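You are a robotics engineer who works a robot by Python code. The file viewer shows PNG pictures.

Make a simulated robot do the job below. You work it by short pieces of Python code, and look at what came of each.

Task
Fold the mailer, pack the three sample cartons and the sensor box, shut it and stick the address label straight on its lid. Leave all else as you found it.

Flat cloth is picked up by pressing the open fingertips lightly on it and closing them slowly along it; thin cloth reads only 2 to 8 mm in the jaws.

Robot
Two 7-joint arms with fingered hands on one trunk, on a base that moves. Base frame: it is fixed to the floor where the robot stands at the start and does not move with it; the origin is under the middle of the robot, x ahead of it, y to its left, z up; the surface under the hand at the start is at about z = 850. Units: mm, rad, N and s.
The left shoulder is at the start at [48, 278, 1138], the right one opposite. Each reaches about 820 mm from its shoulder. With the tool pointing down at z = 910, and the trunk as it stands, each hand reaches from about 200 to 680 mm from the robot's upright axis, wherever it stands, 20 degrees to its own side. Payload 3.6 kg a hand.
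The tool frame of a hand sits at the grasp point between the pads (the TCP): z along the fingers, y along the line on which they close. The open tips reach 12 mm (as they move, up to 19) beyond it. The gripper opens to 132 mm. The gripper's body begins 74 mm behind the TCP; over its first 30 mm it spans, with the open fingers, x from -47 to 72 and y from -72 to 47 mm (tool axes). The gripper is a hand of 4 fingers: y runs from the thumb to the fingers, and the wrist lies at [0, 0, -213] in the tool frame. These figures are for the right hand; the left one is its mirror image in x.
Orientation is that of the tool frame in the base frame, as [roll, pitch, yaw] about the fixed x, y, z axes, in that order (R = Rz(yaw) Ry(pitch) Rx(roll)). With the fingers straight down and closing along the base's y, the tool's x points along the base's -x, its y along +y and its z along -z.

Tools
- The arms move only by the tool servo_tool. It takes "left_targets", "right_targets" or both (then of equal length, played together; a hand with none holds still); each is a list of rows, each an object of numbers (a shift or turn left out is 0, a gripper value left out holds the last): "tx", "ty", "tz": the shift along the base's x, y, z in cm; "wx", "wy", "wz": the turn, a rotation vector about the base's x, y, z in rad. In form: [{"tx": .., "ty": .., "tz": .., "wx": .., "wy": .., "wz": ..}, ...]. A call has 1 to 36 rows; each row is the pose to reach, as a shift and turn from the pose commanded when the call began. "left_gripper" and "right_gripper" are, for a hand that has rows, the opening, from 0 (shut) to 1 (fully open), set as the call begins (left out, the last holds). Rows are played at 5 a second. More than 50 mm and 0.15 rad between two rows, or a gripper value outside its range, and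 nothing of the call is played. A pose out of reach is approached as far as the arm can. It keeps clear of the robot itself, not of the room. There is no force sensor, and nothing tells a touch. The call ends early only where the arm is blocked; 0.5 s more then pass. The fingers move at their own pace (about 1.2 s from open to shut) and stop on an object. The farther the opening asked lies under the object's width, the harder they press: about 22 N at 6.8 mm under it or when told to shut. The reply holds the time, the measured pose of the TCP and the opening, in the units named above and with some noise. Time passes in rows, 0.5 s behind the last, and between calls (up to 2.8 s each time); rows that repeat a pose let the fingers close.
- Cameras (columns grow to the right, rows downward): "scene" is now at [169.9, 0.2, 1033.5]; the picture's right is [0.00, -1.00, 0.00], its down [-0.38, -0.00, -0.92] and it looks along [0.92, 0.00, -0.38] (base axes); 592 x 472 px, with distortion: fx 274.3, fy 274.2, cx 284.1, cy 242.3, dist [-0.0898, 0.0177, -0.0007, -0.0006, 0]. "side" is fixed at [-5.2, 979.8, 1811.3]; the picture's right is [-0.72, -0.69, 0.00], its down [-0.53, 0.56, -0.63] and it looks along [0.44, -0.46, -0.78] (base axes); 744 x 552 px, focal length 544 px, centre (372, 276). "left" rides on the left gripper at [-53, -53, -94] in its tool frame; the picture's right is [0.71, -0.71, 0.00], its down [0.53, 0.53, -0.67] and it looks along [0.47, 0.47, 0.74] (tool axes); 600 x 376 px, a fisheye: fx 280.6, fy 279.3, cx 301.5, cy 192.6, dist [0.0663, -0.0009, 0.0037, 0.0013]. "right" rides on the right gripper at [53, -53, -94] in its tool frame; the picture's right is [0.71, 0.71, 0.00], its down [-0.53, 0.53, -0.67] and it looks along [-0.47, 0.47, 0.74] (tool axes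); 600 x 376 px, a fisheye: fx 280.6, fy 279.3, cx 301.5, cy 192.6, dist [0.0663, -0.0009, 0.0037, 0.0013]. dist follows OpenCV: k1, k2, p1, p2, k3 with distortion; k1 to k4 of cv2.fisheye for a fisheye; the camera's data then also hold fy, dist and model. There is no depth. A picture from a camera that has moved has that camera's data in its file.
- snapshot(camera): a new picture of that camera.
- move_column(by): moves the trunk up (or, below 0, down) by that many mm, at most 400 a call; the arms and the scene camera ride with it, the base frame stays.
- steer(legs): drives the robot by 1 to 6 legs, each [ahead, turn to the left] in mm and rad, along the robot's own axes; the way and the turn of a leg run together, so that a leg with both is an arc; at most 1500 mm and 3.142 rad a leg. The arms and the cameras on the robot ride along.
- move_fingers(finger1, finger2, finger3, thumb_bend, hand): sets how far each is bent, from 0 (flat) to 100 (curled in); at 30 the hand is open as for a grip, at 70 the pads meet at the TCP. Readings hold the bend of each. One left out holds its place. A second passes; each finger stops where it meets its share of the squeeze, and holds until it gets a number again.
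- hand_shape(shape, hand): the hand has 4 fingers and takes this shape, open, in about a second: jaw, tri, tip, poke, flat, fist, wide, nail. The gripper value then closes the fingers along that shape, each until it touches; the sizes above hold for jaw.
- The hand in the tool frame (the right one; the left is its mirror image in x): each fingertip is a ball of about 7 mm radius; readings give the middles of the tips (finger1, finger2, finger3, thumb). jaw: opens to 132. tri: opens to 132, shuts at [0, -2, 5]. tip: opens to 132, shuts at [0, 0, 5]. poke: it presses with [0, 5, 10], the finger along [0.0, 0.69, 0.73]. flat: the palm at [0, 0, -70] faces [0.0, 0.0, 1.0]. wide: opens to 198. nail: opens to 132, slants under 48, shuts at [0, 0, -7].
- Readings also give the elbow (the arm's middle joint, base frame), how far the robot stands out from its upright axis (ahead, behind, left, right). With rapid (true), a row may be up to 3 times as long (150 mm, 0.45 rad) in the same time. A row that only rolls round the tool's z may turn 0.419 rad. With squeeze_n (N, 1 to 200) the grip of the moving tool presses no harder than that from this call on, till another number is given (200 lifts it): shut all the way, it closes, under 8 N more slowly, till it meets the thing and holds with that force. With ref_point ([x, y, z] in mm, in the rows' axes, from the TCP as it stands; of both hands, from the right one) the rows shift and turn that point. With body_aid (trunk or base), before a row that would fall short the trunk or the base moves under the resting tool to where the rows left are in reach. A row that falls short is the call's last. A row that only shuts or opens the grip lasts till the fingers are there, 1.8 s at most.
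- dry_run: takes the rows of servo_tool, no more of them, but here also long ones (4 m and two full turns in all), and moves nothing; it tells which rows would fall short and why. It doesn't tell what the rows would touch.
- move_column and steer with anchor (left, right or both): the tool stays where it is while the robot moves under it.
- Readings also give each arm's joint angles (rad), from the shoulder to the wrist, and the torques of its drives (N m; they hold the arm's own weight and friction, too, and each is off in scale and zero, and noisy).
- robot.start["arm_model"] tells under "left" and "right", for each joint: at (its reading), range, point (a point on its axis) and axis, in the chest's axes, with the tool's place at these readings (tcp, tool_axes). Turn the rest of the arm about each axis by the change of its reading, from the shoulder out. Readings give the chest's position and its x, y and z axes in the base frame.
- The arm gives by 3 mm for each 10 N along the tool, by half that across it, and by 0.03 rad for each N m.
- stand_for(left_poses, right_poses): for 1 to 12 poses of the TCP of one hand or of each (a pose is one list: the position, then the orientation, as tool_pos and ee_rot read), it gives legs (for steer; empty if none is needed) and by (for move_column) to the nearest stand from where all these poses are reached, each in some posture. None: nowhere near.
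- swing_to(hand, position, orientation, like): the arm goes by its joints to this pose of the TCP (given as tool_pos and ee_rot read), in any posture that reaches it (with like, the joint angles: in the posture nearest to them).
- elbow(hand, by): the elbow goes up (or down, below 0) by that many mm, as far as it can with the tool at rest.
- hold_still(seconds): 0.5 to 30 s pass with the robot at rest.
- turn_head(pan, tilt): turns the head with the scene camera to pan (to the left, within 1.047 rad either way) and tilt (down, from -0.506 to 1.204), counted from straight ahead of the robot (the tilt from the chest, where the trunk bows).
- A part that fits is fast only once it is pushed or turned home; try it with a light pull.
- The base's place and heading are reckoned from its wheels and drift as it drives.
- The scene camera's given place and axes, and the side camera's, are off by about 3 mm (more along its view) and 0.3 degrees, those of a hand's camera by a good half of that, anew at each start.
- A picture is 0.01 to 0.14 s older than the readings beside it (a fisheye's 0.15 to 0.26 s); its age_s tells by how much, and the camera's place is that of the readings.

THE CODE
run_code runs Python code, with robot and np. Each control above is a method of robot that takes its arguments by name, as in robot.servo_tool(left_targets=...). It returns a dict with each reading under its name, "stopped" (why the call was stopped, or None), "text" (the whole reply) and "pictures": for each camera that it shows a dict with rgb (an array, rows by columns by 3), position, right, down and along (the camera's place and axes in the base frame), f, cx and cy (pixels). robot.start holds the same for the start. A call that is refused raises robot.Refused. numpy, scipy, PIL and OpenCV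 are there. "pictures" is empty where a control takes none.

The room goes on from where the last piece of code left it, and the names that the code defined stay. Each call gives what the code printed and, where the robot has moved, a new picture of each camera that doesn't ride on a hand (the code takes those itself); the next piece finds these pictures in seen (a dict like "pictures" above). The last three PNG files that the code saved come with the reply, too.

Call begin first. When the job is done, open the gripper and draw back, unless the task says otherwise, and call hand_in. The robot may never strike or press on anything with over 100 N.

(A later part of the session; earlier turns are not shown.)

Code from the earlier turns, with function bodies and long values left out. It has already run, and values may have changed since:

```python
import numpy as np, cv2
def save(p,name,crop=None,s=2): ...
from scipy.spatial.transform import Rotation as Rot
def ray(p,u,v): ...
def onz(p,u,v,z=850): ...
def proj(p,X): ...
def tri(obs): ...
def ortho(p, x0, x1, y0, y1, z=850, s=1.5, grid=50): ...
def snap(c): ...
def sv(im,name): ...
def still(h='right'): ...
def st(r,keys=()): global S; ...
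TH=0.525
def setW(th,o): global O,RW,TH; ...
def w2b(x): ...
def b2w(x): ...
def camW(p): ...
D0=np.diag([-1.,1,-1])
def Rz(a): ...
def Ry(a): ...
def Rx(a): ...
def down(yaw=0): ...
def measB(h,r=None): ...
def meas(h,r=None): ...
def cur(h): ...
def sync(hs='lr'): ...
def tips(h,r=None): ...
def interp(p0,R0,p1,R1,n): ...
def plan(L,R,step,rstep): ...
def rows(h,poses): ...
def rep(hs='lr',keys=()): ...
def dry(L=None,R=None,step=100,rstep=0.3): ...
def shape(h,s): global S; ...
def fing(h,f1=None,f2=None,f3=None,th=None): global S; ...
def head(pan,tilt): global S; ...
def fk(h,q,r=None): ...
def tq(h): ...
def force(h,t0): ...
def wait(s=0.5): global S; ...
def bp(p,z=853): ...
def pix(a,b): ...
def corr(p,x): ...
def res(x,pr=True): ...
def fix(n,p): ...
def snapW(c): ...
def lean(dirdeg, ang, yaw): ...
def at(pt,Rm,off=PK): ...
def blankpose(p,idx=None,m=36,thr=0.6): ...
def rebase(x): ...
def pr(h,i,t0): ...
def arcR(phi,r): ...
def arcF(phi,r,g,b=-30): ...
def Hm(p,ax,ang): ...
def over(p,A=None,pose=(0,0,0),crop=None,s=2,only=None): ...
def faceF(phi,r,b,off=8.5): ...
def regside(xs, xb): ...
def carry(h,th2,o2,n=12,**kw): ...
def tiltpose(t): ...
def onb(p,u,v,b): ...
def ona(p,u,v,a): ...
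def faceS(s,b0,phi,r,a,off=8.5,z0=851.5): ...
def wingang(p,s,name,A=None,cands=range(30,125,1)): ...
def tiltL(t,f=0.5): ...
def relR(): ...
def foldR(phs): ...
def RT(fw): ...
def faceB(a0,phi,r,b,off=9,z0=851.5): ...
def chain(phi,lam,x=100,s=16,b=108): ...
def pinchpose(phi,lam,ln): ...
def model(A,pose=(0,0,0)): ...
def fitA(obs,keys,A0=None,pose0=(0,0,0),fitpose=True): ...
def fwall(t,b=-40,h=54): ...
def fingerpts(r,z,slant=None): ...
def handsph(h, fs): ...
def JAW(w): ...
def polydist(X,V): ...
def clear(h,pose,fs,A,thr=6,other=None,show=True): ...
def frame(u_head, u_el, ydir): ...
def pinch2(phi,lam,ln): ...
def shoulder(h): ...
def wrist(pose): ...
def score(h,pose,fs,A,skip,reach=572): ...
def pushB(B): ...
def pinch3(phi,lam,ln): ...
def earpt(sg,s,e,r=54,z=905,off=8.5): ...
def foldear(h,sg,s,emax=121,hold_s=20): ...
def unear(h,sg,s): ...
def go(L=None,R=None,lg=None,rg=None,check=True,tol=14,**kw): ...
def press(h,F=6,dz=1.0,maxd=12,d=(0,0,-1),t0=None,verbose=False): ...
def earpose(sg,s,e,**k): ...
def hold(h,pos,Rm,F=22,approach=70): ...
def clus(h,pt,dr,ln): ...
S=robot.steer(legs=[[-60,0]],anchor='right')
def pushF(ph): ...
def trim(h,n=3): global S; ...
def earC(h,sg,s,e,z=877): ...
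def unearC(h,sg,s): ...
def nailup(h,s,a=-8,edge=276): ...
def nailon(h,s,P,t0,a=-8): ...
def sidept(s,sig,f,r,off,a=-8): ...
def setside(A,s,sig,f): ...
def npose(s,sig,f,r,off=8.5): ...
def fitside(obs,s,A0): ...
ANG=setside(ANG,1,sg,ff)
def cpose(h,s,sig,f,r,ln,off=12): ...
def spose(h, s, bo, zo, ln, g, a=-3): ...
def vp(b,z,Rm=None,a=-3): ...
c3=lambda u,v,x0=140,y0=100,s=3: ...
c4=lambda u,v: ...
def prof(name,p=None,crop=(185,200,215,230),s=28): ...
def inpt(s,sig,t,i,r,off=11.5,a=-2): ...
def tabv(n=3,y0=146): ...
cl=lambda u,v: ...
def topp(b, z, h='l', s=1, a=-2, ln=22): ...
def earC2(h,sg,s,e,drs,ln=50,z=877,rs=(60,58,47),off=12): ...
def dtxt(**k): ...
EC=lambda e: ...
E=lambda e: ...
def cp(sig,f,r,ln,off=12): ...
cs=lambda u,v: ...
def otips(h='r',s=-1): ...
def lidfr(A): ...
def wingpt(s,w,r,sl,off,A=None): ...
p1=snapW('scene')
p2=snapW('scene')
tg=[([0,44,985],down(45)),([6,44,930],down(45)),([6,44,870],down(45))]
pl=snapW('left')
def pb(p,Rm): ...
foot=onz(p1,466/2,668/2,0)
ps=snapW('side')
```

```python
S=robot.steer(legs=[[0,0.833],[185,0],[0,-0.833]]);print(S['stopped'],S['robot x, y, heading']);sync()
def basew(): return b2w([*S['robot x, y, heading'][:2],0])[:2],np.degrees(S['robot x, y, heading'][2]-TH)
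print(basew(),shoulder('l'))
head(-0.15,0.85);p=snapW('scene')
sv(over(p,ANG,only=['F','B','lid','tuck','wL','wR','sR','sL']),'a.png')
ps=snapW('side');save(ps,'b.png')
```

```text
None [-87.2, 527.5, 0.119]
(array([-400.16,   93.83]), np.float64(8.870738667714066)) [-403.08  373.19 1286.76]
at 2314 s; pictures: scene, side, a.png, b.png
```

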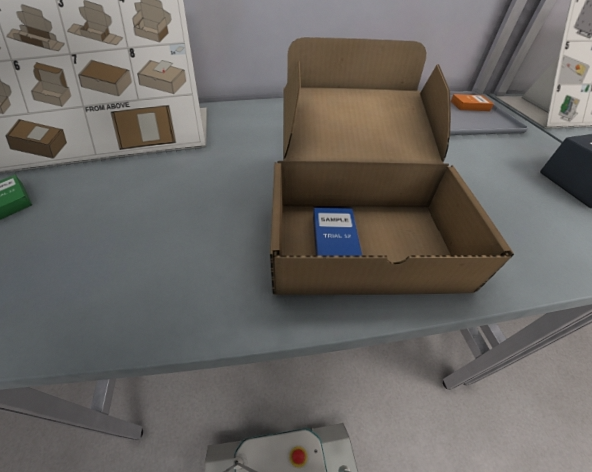

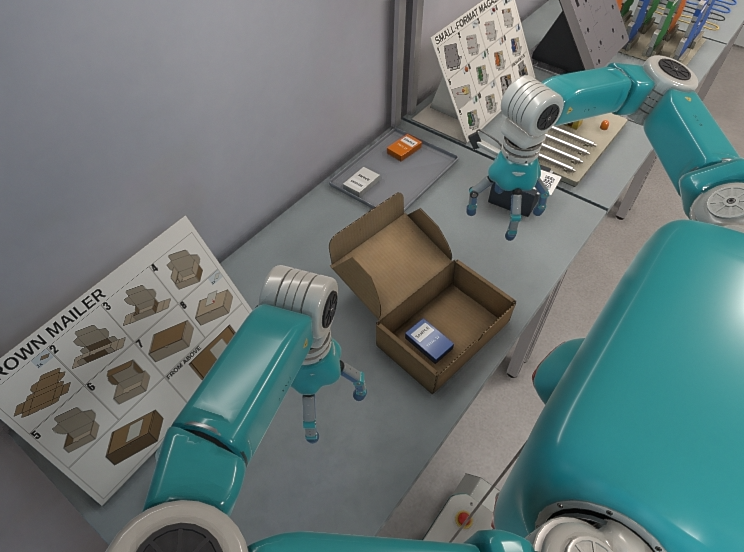

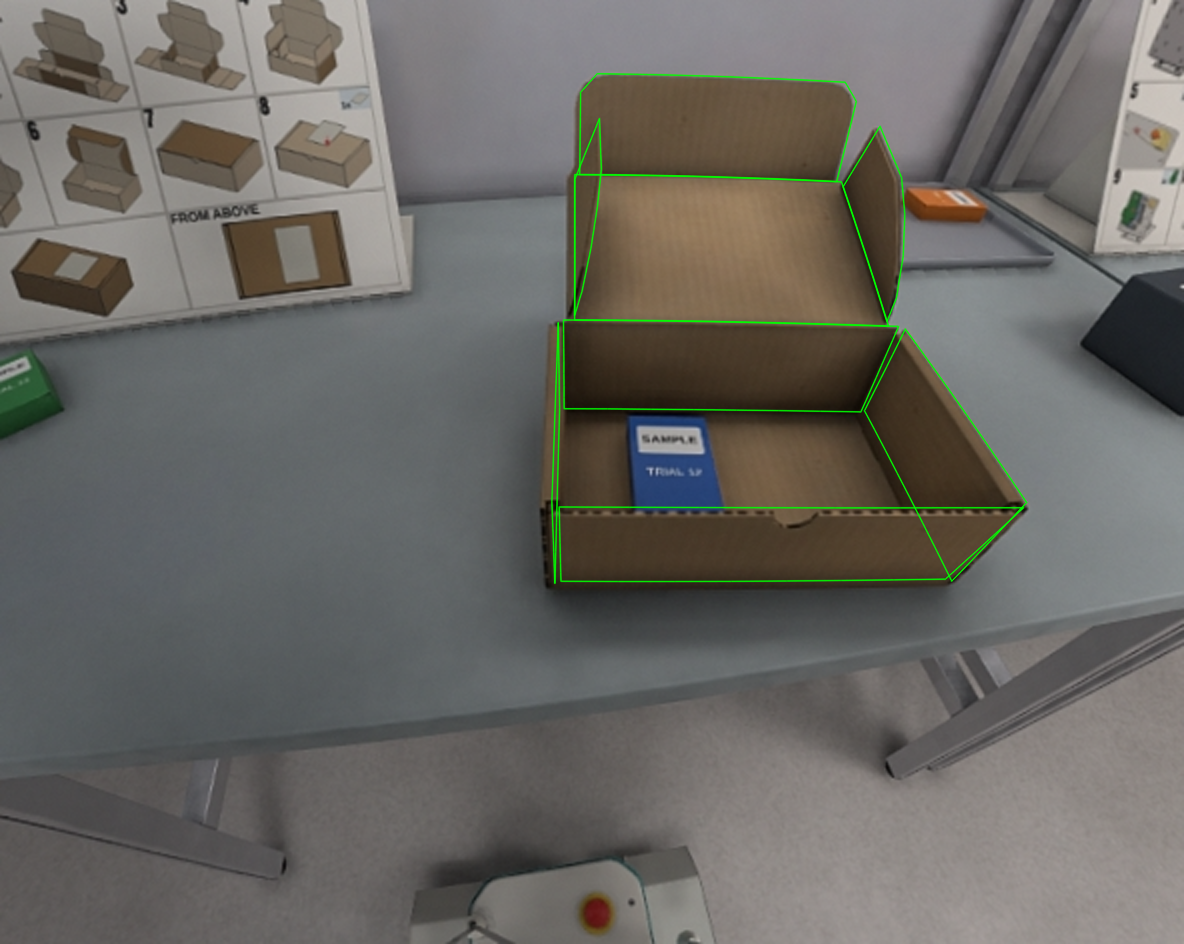

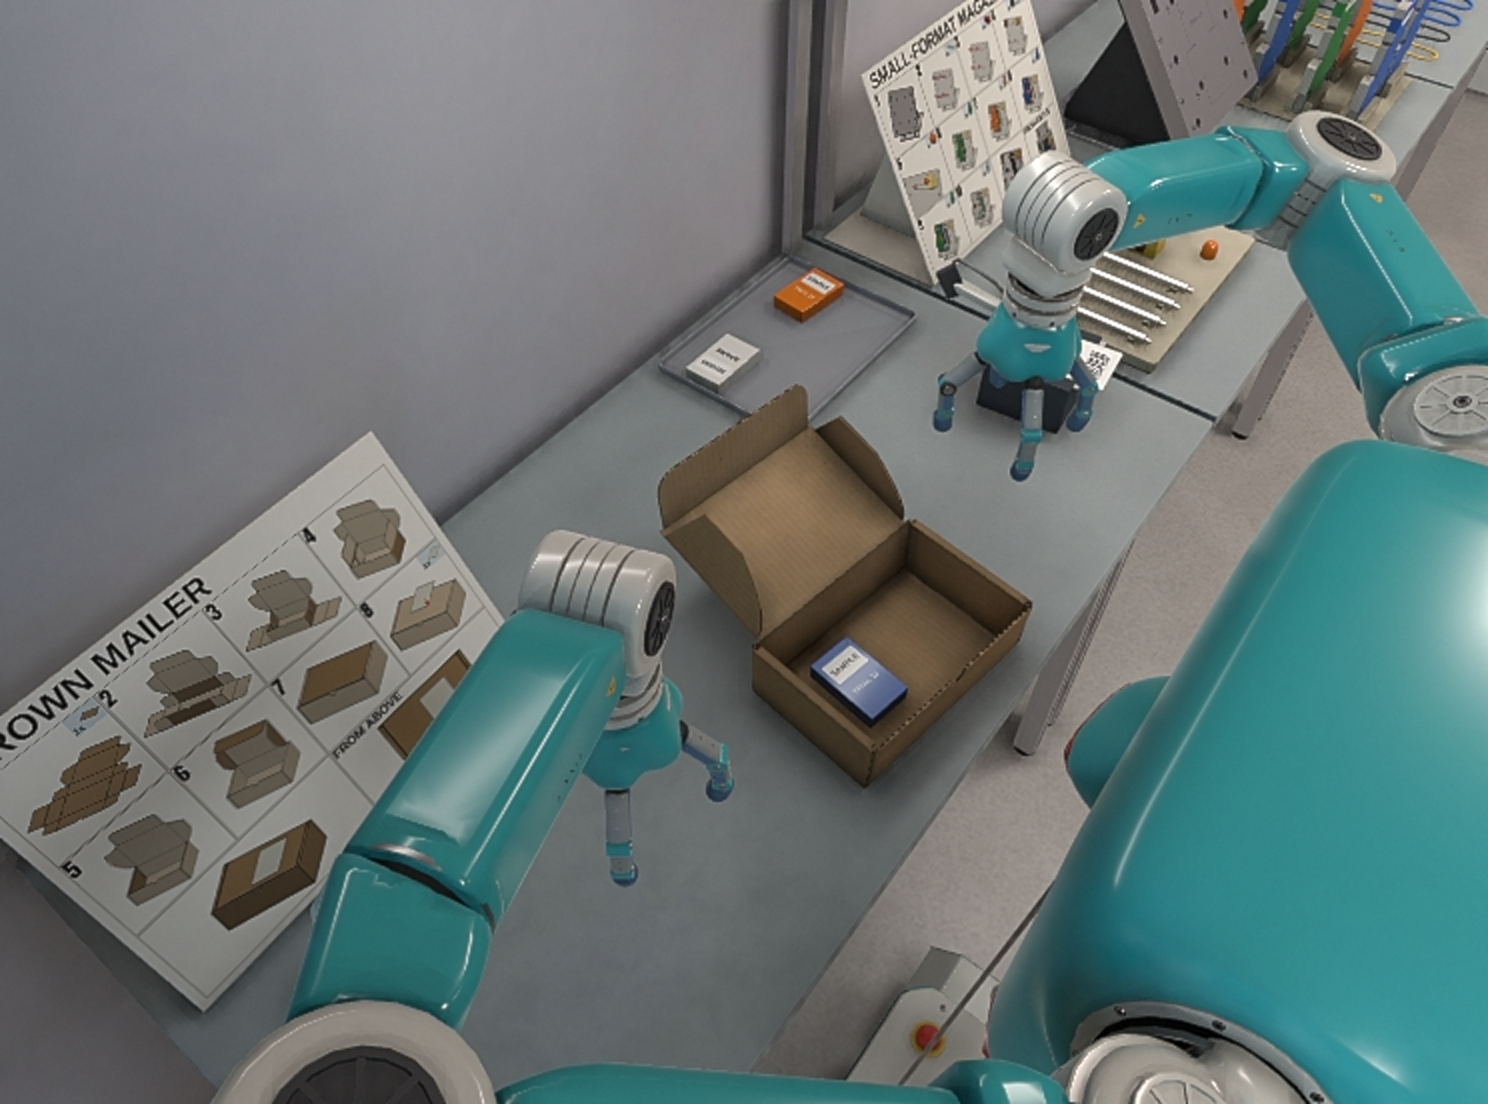

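```python
print(dtxt(L=[([60,520,1020],down(0)),([90,578,940],down(-0.6)),([95,578,866],down(-0.6))]))
go(L=[([40,480,1050],down(10)),([80,575,950],down(-0.6))],lg=0.76,step=25,hold=3)
pl=snapW('left');save(pl,'a.png')
sv(np.hstack([ortho(pl,10,220,490,670,z=872,s=4,grid=25),ortho(ps,10,220,490,670,z=853,s=4,grid=25)]),'b.png')
```

```text
every row is in reach
  l [ 80.  573.3 950.6] err [-0.  -1.7  0.6] rerr [ 0.  -0.   0.2] w 102.0 q [ 1.29  1.   -1.56  1.16 -1.42  1.2  -1.35]
at 2318 s; pictures: scene, side, a.png, b.png
```

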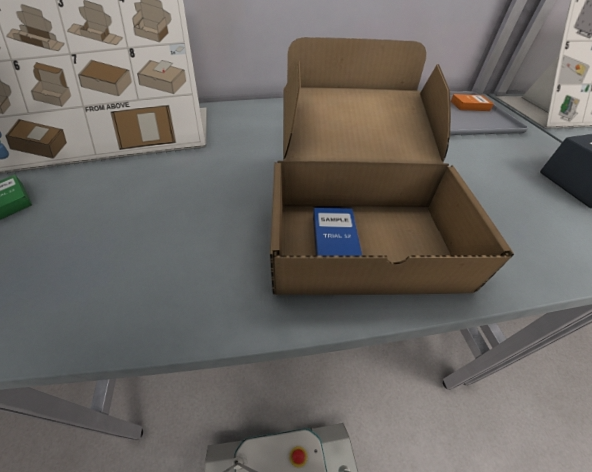

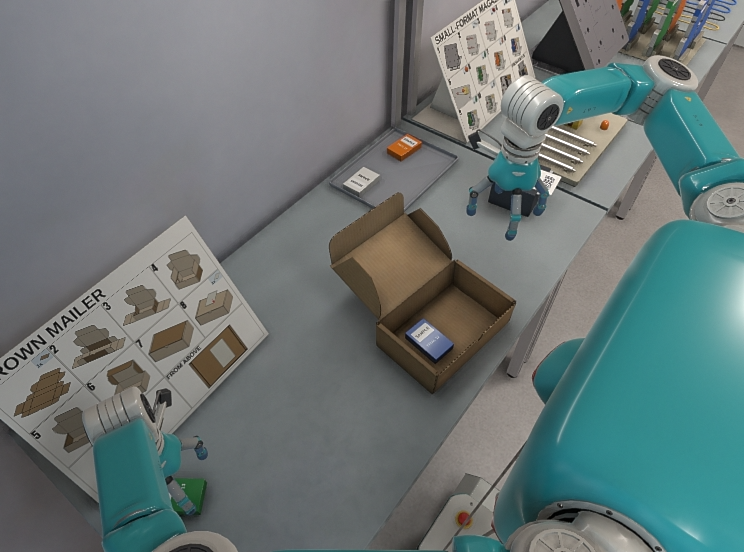

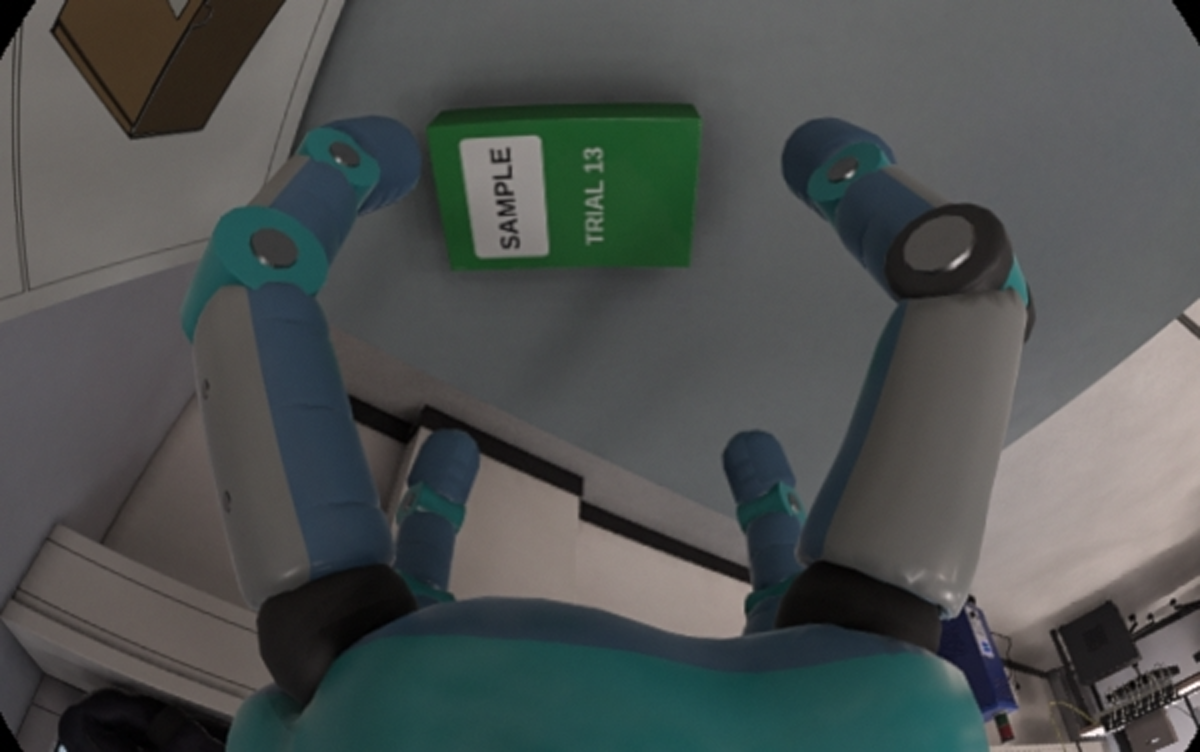

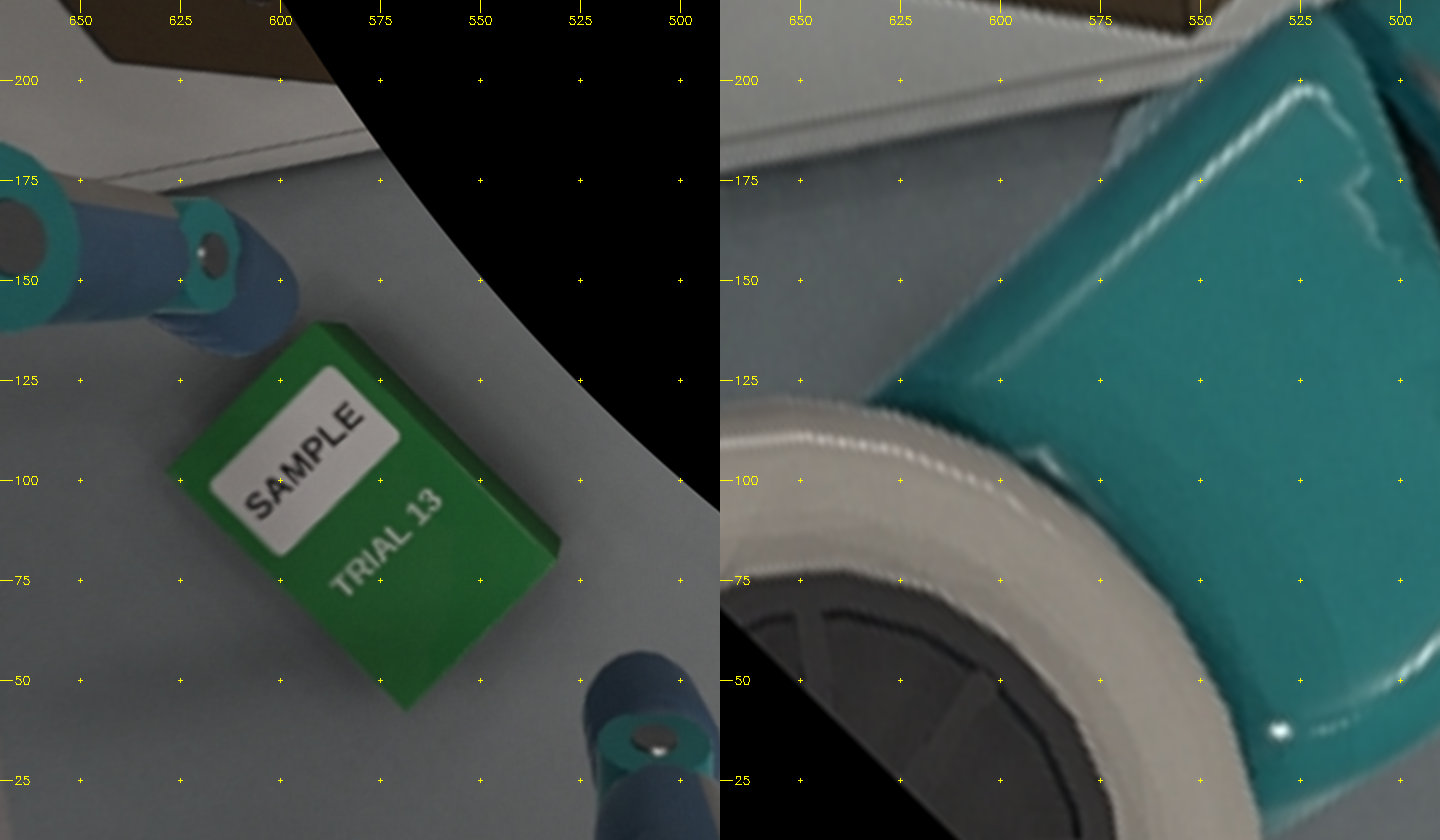

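```python
go(L=([91,580.5,900],down(0)),step=12,quiet=True,hold=1)
go(L=([91,580.5,866],down(0)),step=8,hold=2)
go(L=(None,None),lg=0,squeeze_n=10,hold=10)
go(L=([91,580.5,890],down(0)),step=6,hold=1,quiet=True)
go(L=([70,560,990],down(0)),step=20,hold=1)
save(snapW('left'),'a.png')
print(dtxt(L=[([-10,300,1000],down(-25)),([0,44,1000],down(-45)),([6,44,891],down(-45))]))
go(L=[([-10,300,1000],down(-25)),([0,44,1000],down(-45))],step=25,hold=1)
go(L=([6,44,950],down(-45)),step=15,hold=2)
pl=snapW('left');save(pl,'b.png')
sv(ortho(pl,-100,100,-130,130,z=875,s=4,grid=25),'c.png')
```

```text
l [ 91.1 579.4 865.8] err [ 0.1 -1.1 -0.2] rerr [0.  0.2 0. ] w 102.0 q [ 1.16  0.81 -1.55  0.85 -1.41  1.11 -1.49]
  l [ 91.1 579.4 865.9] err [ 0.1 -1.1 -0.1] rerr [0.  0.2 0. ] w 74.5 q [ 1.16  0.81 -1.55  0.85 -1.41  1.11 -1.49]
  l [ 69.2 560.7 989.8] err [-0.8  0.7 -0.2] rerr [0.  0.1 0. ] w 73.9 q [ 1.37  1.08 -1.57  1.3  -1.4   1.25 -1.26]
every row is in reach
  l [   0.1   42.3 1001.5] err [ 0.1 -1.7  1.5] rerr [-0.3  0.1  0. ] w 74.1 q [ 1.65  0.04 -1.5   1.21 -1.49  1.34 -1.03]
  l [  7.8  44.  949.8] err [ 1.8  0.  -0.2] rerr [-0.3  0.1  0. ] w 74.0 q [ 1.57 -0.02 -1.56  1.11 -1.54  1.28 -1.08]
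at 2335 s; pictures: scene, side, a.png, b.png, c.png
```

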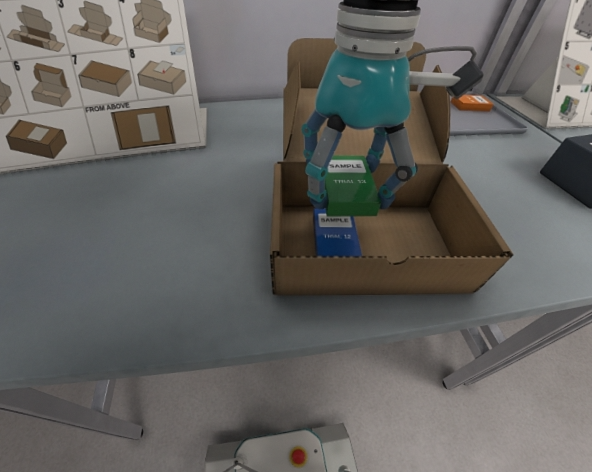

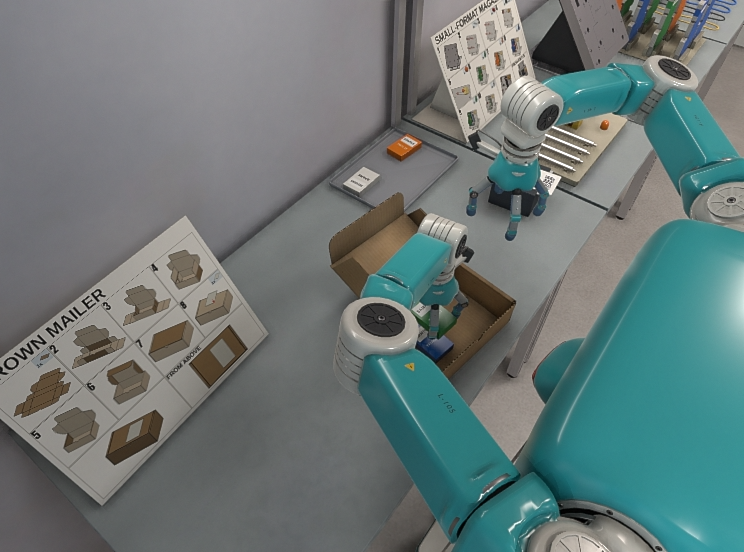

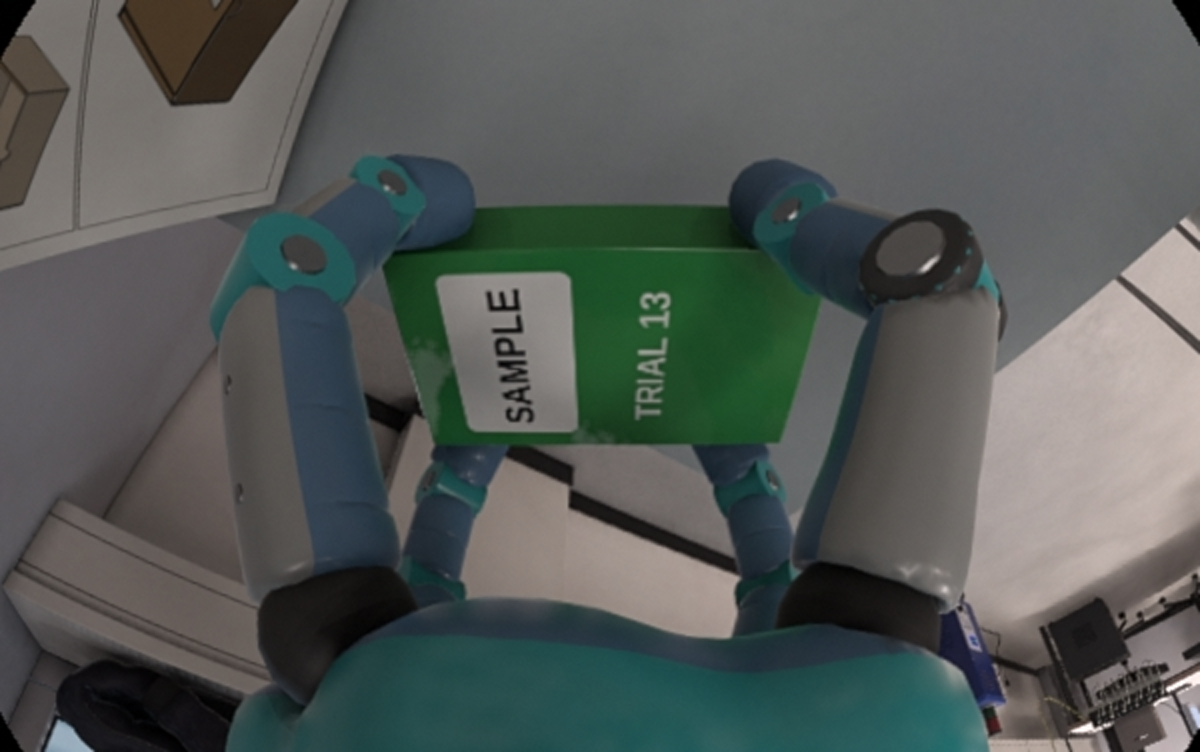

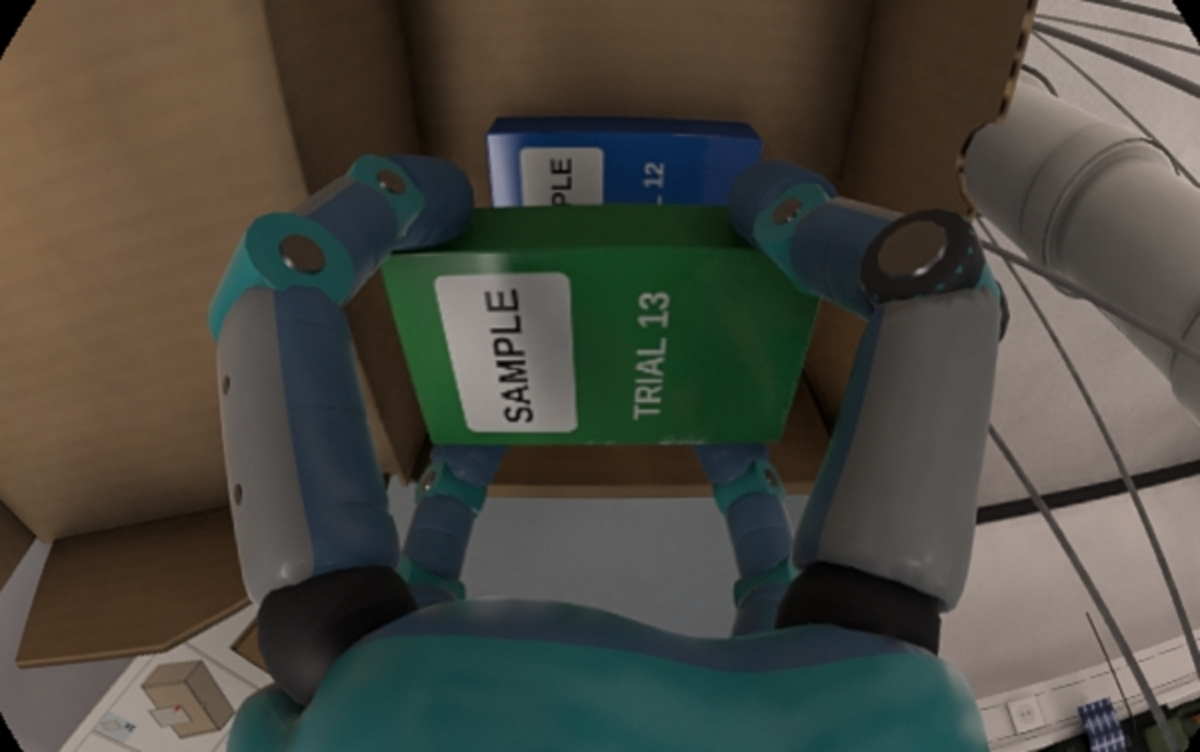

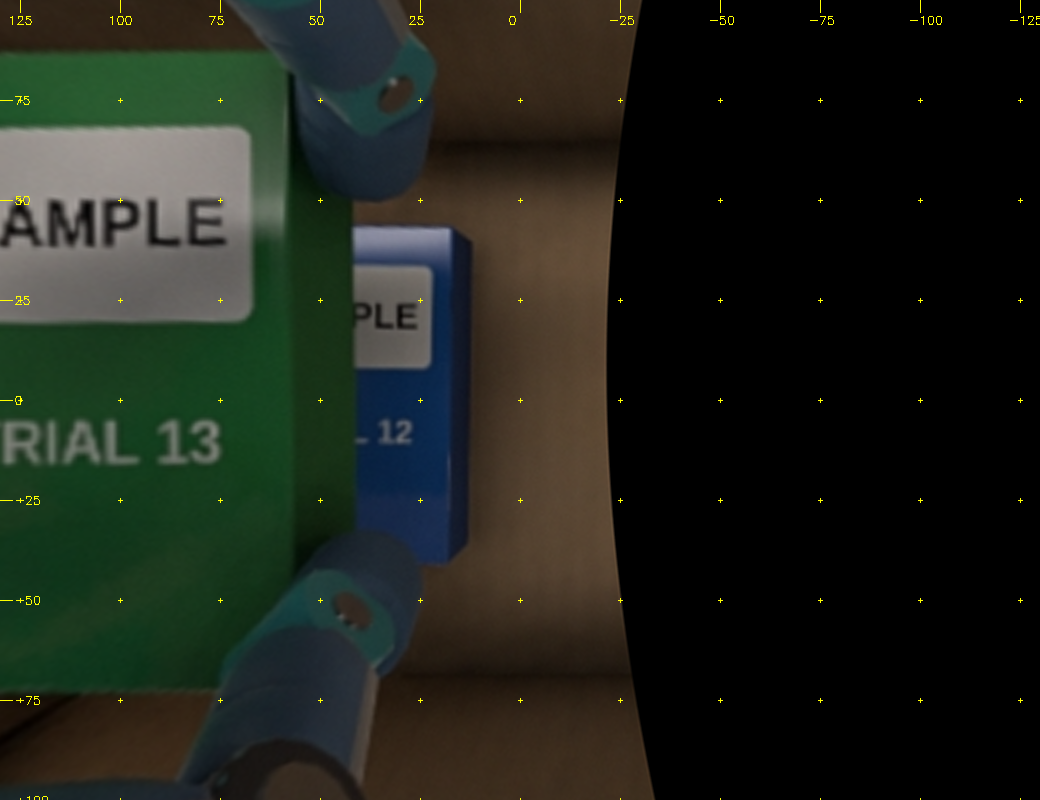

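```python
go(L=([-0.5,44,902],down(-45)),step=12,hold=2)
go(L=([-0.5,44,890.5],down(-45)),step=3,hold=2)
go(L=(None,None),lg=0.72,hold=6)
go(L=([-0.5,44,990],down(-45)),step=15,hold=1)
save(snapW('left'),'a.png')
go(L=([-120,330,1130],down(20)),step=30,hold=1)
save(snapW('scene'),'b.png')
```

```text
l [  1.   43.6 901.5] err [ 1.5 -0.4 -0.5] rerr [-0.3  0.1  0. ] w 74.0 q [ 1.49 -0.07 -1.62  1.06 -1.58  1.21 -1.09]
  l [ -1.1  42.7 890.2] err [-0.6 -1.3 -0.3] rerr [-0.3  0.1  0. ] w 74.0 q [ 1.47 -0.09 -1.64  1.03 -1.59  1.19 -1.1 ]
  l [ -1.   42.7 890.4] err [-0.5 -1.3 -0.1] rerr [-0.3  0.1  0. ] w 94.4 q [ 1.47 -0.09 -1.64  1.03 -1.59  1.19 -1.1 ]
  l [ -1.2  42.5 989.9] err [-0.7 -1.5 -0.1] rerr [ 0.  -0.1  0. ] w 94.4 q [ 1.64  0.03 -1.52  1.21 -1.5   1.33 -1.03]
  l [-118.4  327.9 1129.4] err [ 1.6 -2.1 -0.6] rerr [ 0.   0.1 -0.1] w 94.4 q [ 1.73  1.14 -1.42  2.32 -1.3   1.4   0.12]
at 2346 s; pictures: scene, side, a.png, b.png
```

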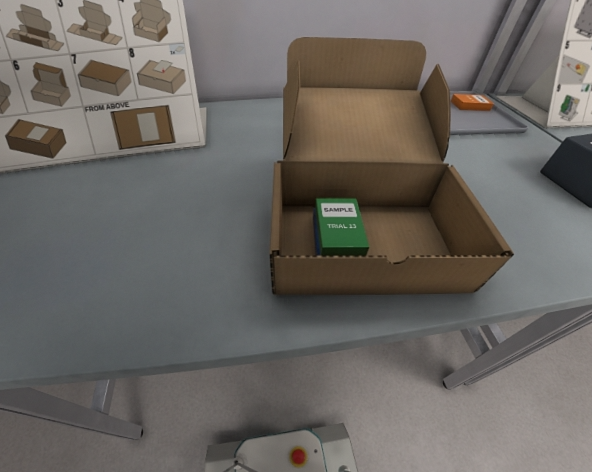

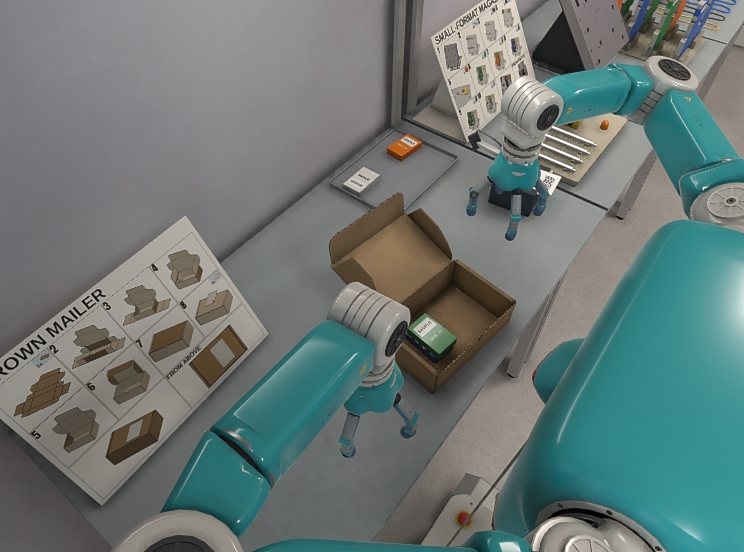

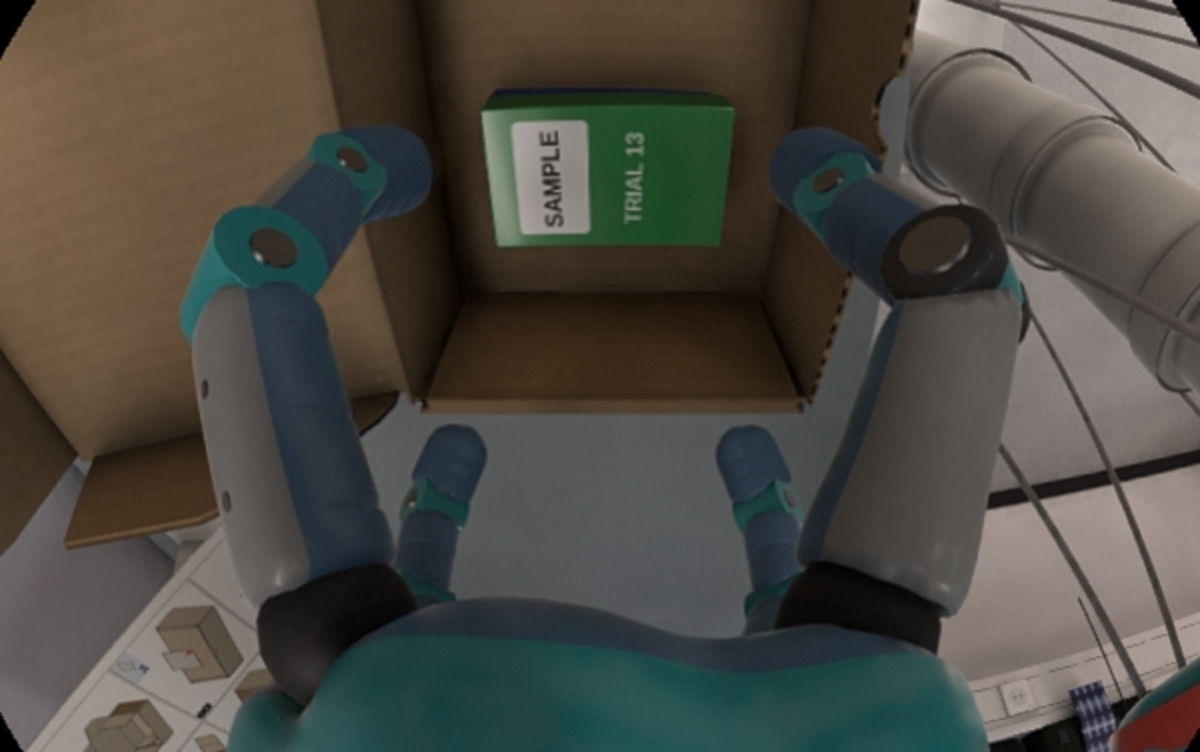

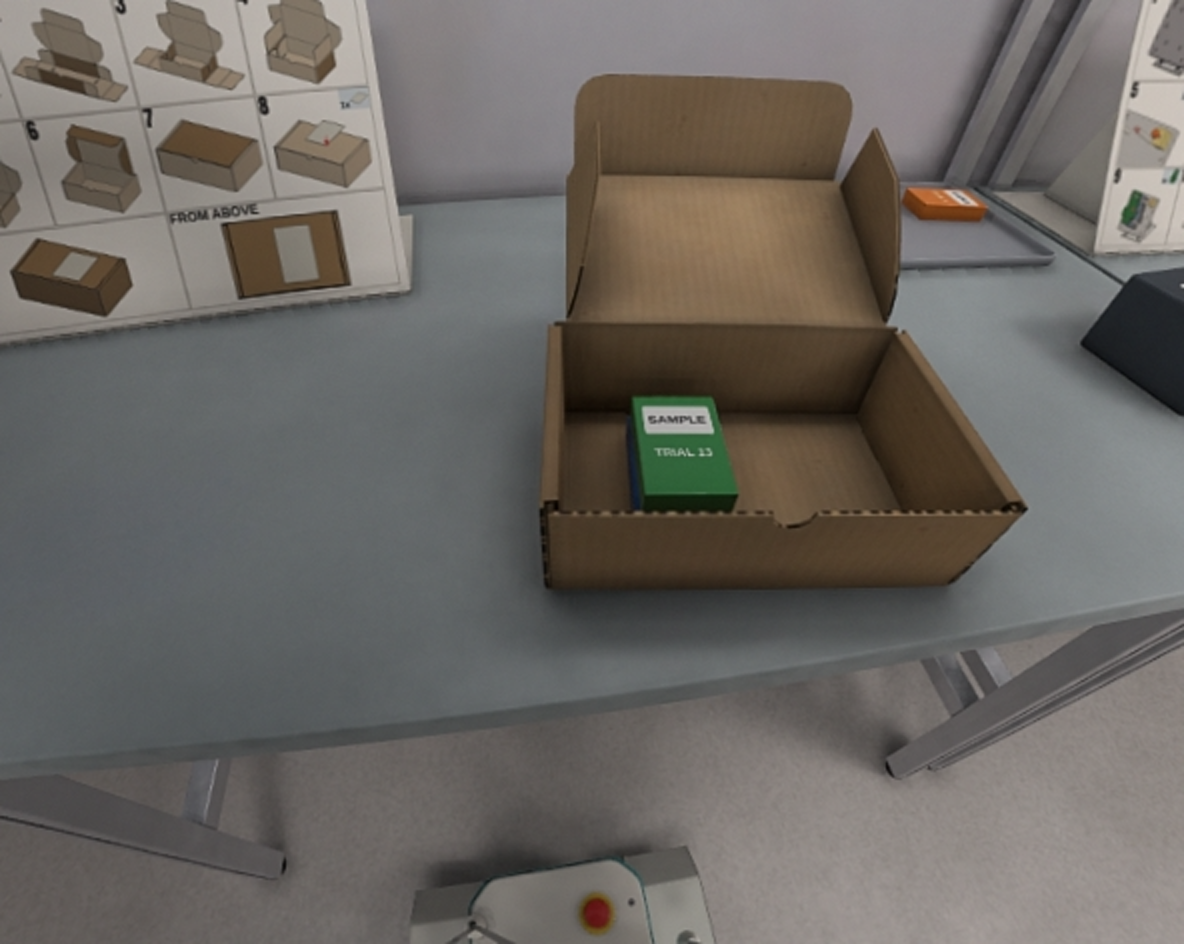

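```python
print(b2w(S['left_elbow']),b2w(S['right_elbow']),S['stands out'],cur('r')[0])
def drive(tgt,hd,rev=False):
    global S
    (p0,h0)=basew();d=np.array(tgt,float)-p0;an=np.degrees(np.arctan2(d[1],d[0]));L=np.linalg.norm(d)
    if rev: an+=180;L=-L
    w=lambda t:float(np.radians((t+180)%360-180))
    legs=[[0,w(an-h0)],[float(L),0],[0,w(hd-an)]];print(legs)
    S=robot.steer(legs=legs);print(S['stopped'],basew());sync()
drive((-315,-170),56,rev=True)
head(-0.75,0.7);p=snapW('scene')
sv(over(p,ANG,only=['F','B','lid','tuck','wL','wR','sR','sL']),'a.png')
ps=snapW('side');save(ps,'b.png')
print(shoulder('r'),cur('r')[0],cur('l')[0])
```

```text
[-209.87  600.17 1384.5 ] [ -89.99 -391.08 1287.2 ] [464.0, 252.0, 537.0, 593.0] [  -5.24 -117.57 1129.  ]
[[0, 1.7282048134857853], [-277.229799425449, 0], [0, -0.9056440292045467]]
None (array([-298.28, -174.6 ]), np.float64(56.54082722259856))
[ -44.79 -294.92 1275.86] [ 123.99  -26.58 1128.9 ] [-279.46  193.71 1129.9 ]
at 2356 s; pictures: scene, side, a.png, b.png
```

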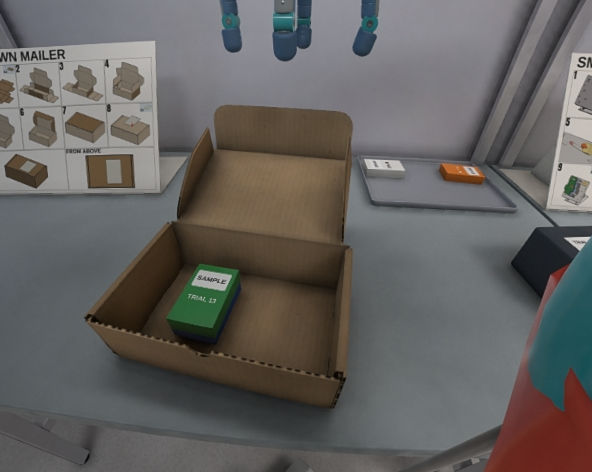

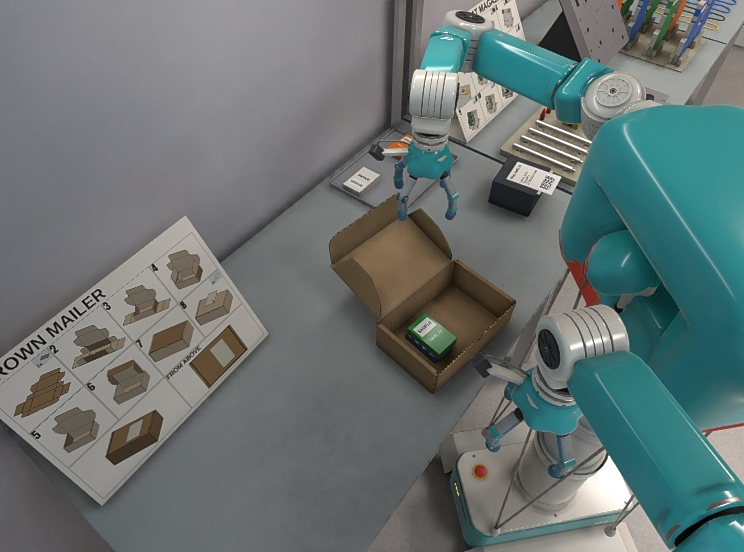

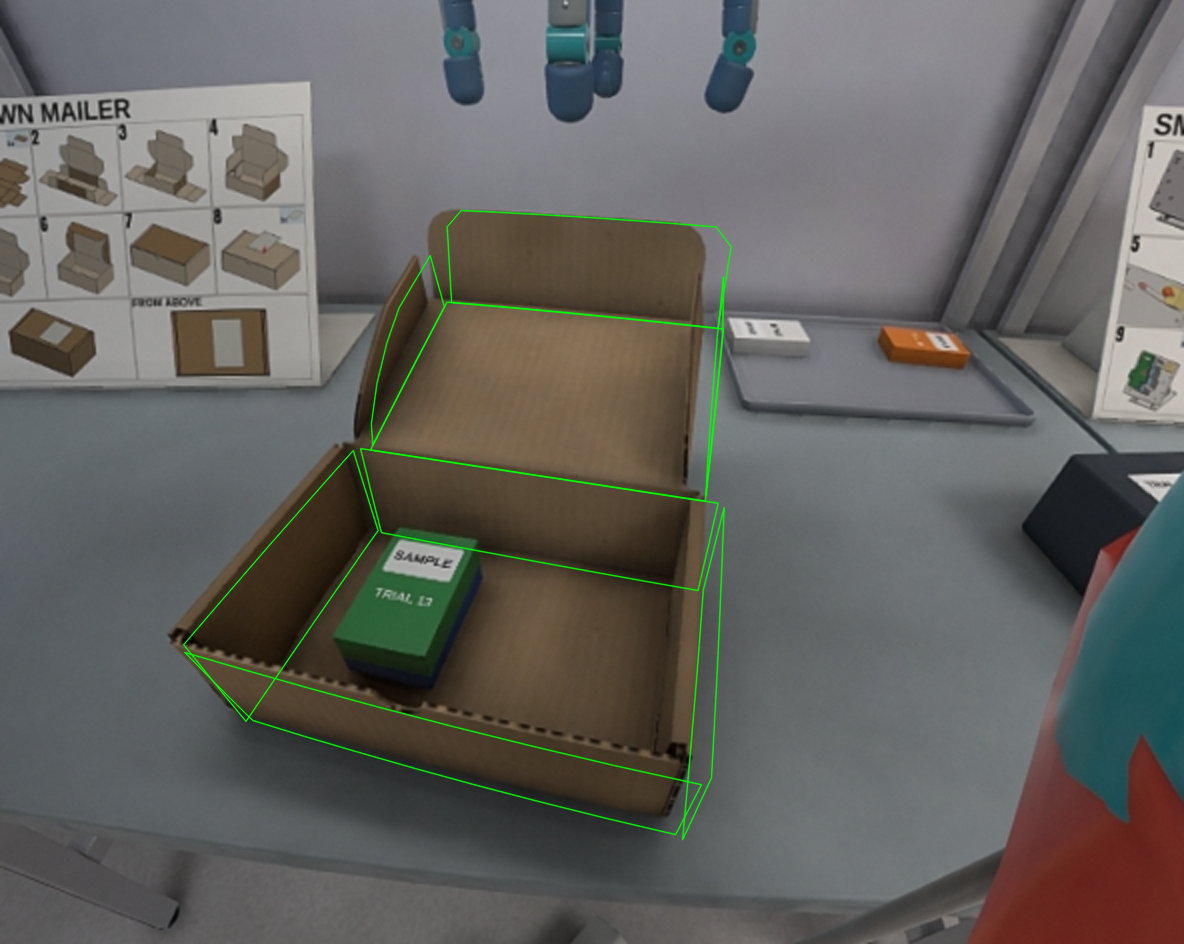

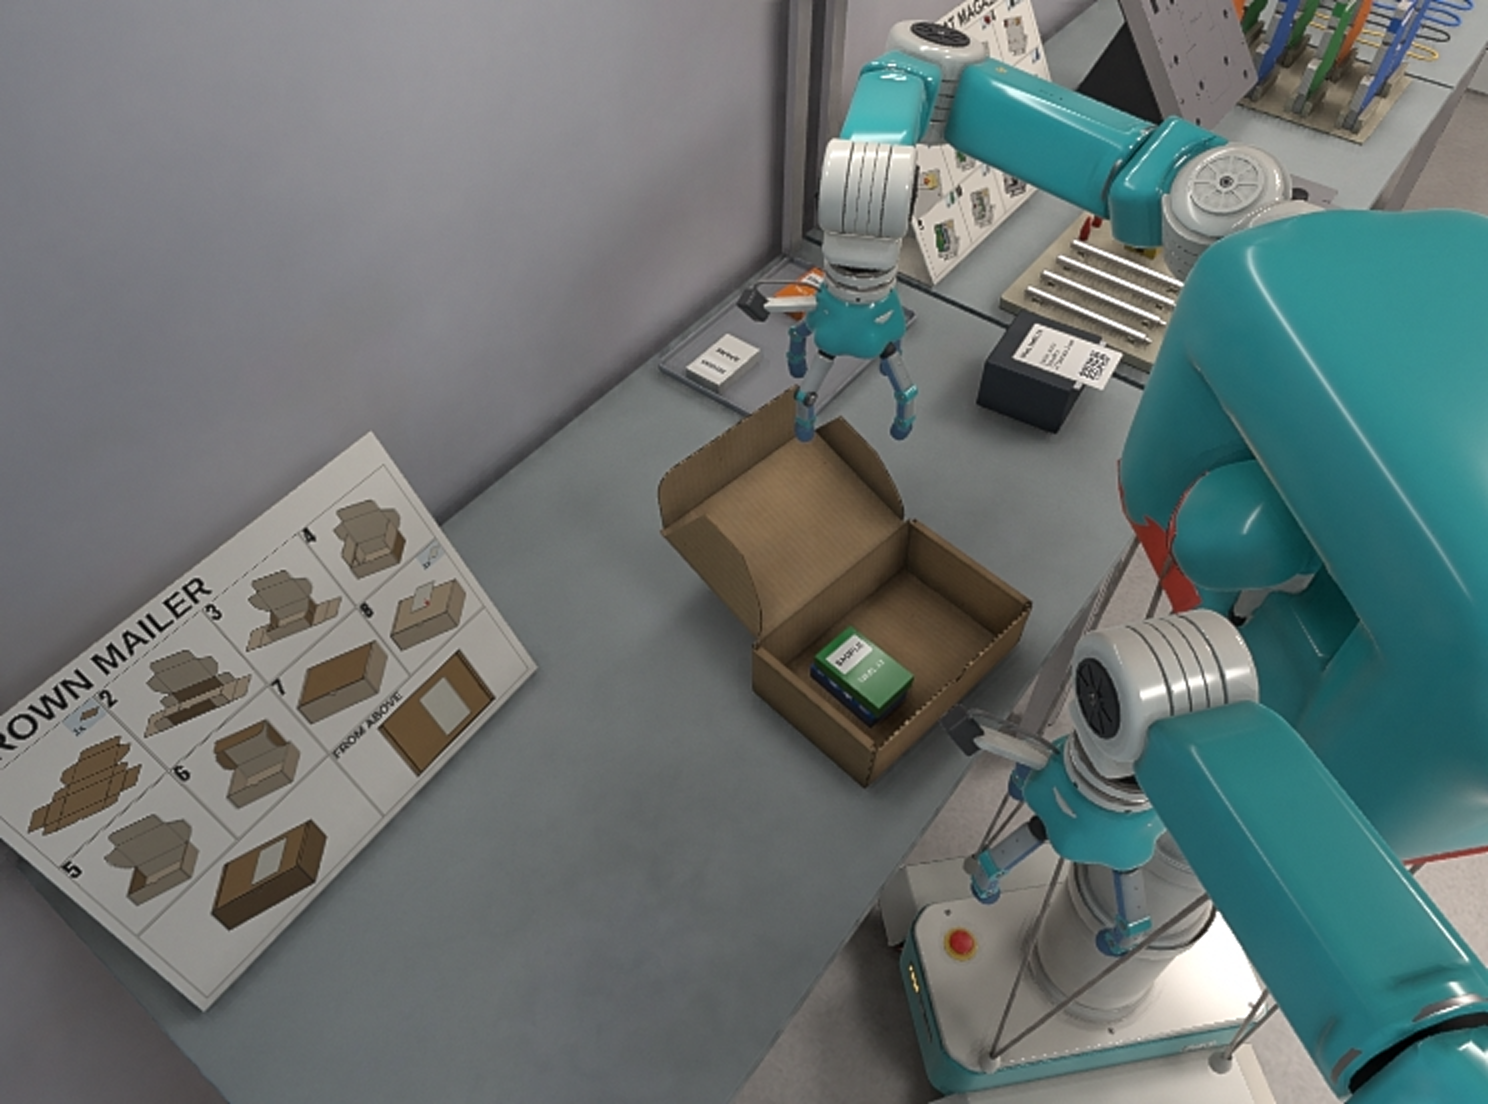

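```python
h2=lambda u,v:c3(u,v,0,0,2)
obs=[(p,'F',1,h2(179,642)),(p,'F',2,h2(680,760)),(p,'F',3,h2(663,812)),(p,'B',1,h2(346,443)),(p,'B',2,h2(700,492)),(p,'wL',5,h2(417,256)),(p,'lid',1,h2(427,300))]
x=fitA(obs,[])
regside((0,0,0),x[:3]);rebase(x[:3])
p=snapW('scene');ps=snapW('side')
sv(over(p,ANG,only=['F','B','lid','tuck','wL','wR','sR','sL']),'a.png')
sv(np.hstack([ortho(ps,380,560,-460,-120,z=875,s=2.2,grid=50),ortho(p,380,560,-460,-120,z=875,s=2.2,grid=50)]),'b.png')
print(basew(),shoulder('r'))
from scipy.spatial.transform import Rotation as Rot
def yawof(h): 
    Rm=cur(h)[1]@D0.T;return np.degrees(np.arctan2(Rm[1,0],Rm[0,0]))
print(yawof('r'),yawof('l'))
for yw in (45,135,225):
    print(yw,dtxt(R=[([300,-300,1100],down(yw)),([477,-379,950],down(yw)),([477,-379,869],down(yw))]))
    print(yw,dtxt(R=[([0,-44,1050],down(yw)),([0,-44,869],down(yw))]))
```

```text
fit [5.66 9.26 1.21] res [-1.2  0.3  1.4 -0.5 -0.9  0.5  1.1  0.  -0.2 -0.4 -1.1 -1.8  2.7 -0.6]
(array([-307.85, -177.4 ]), np.float64(55.329833439657804)) [ -56.86 -303.05 1275.86]
-177.26769215335176 66.1926923170388
45 every row is in reach
45 right hand would fall short: row 10, 11 (row 10: joint 3, 7 at its end (1 is at the shoulder); short by 91.0 mm and 0.0 rad; another posture of the ar
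135 every row is in reach
135 every row is in reach
225 every row is in reach
225 every row is in reach
at 2356 s; pictures: scene, side, a.png, b.png
```

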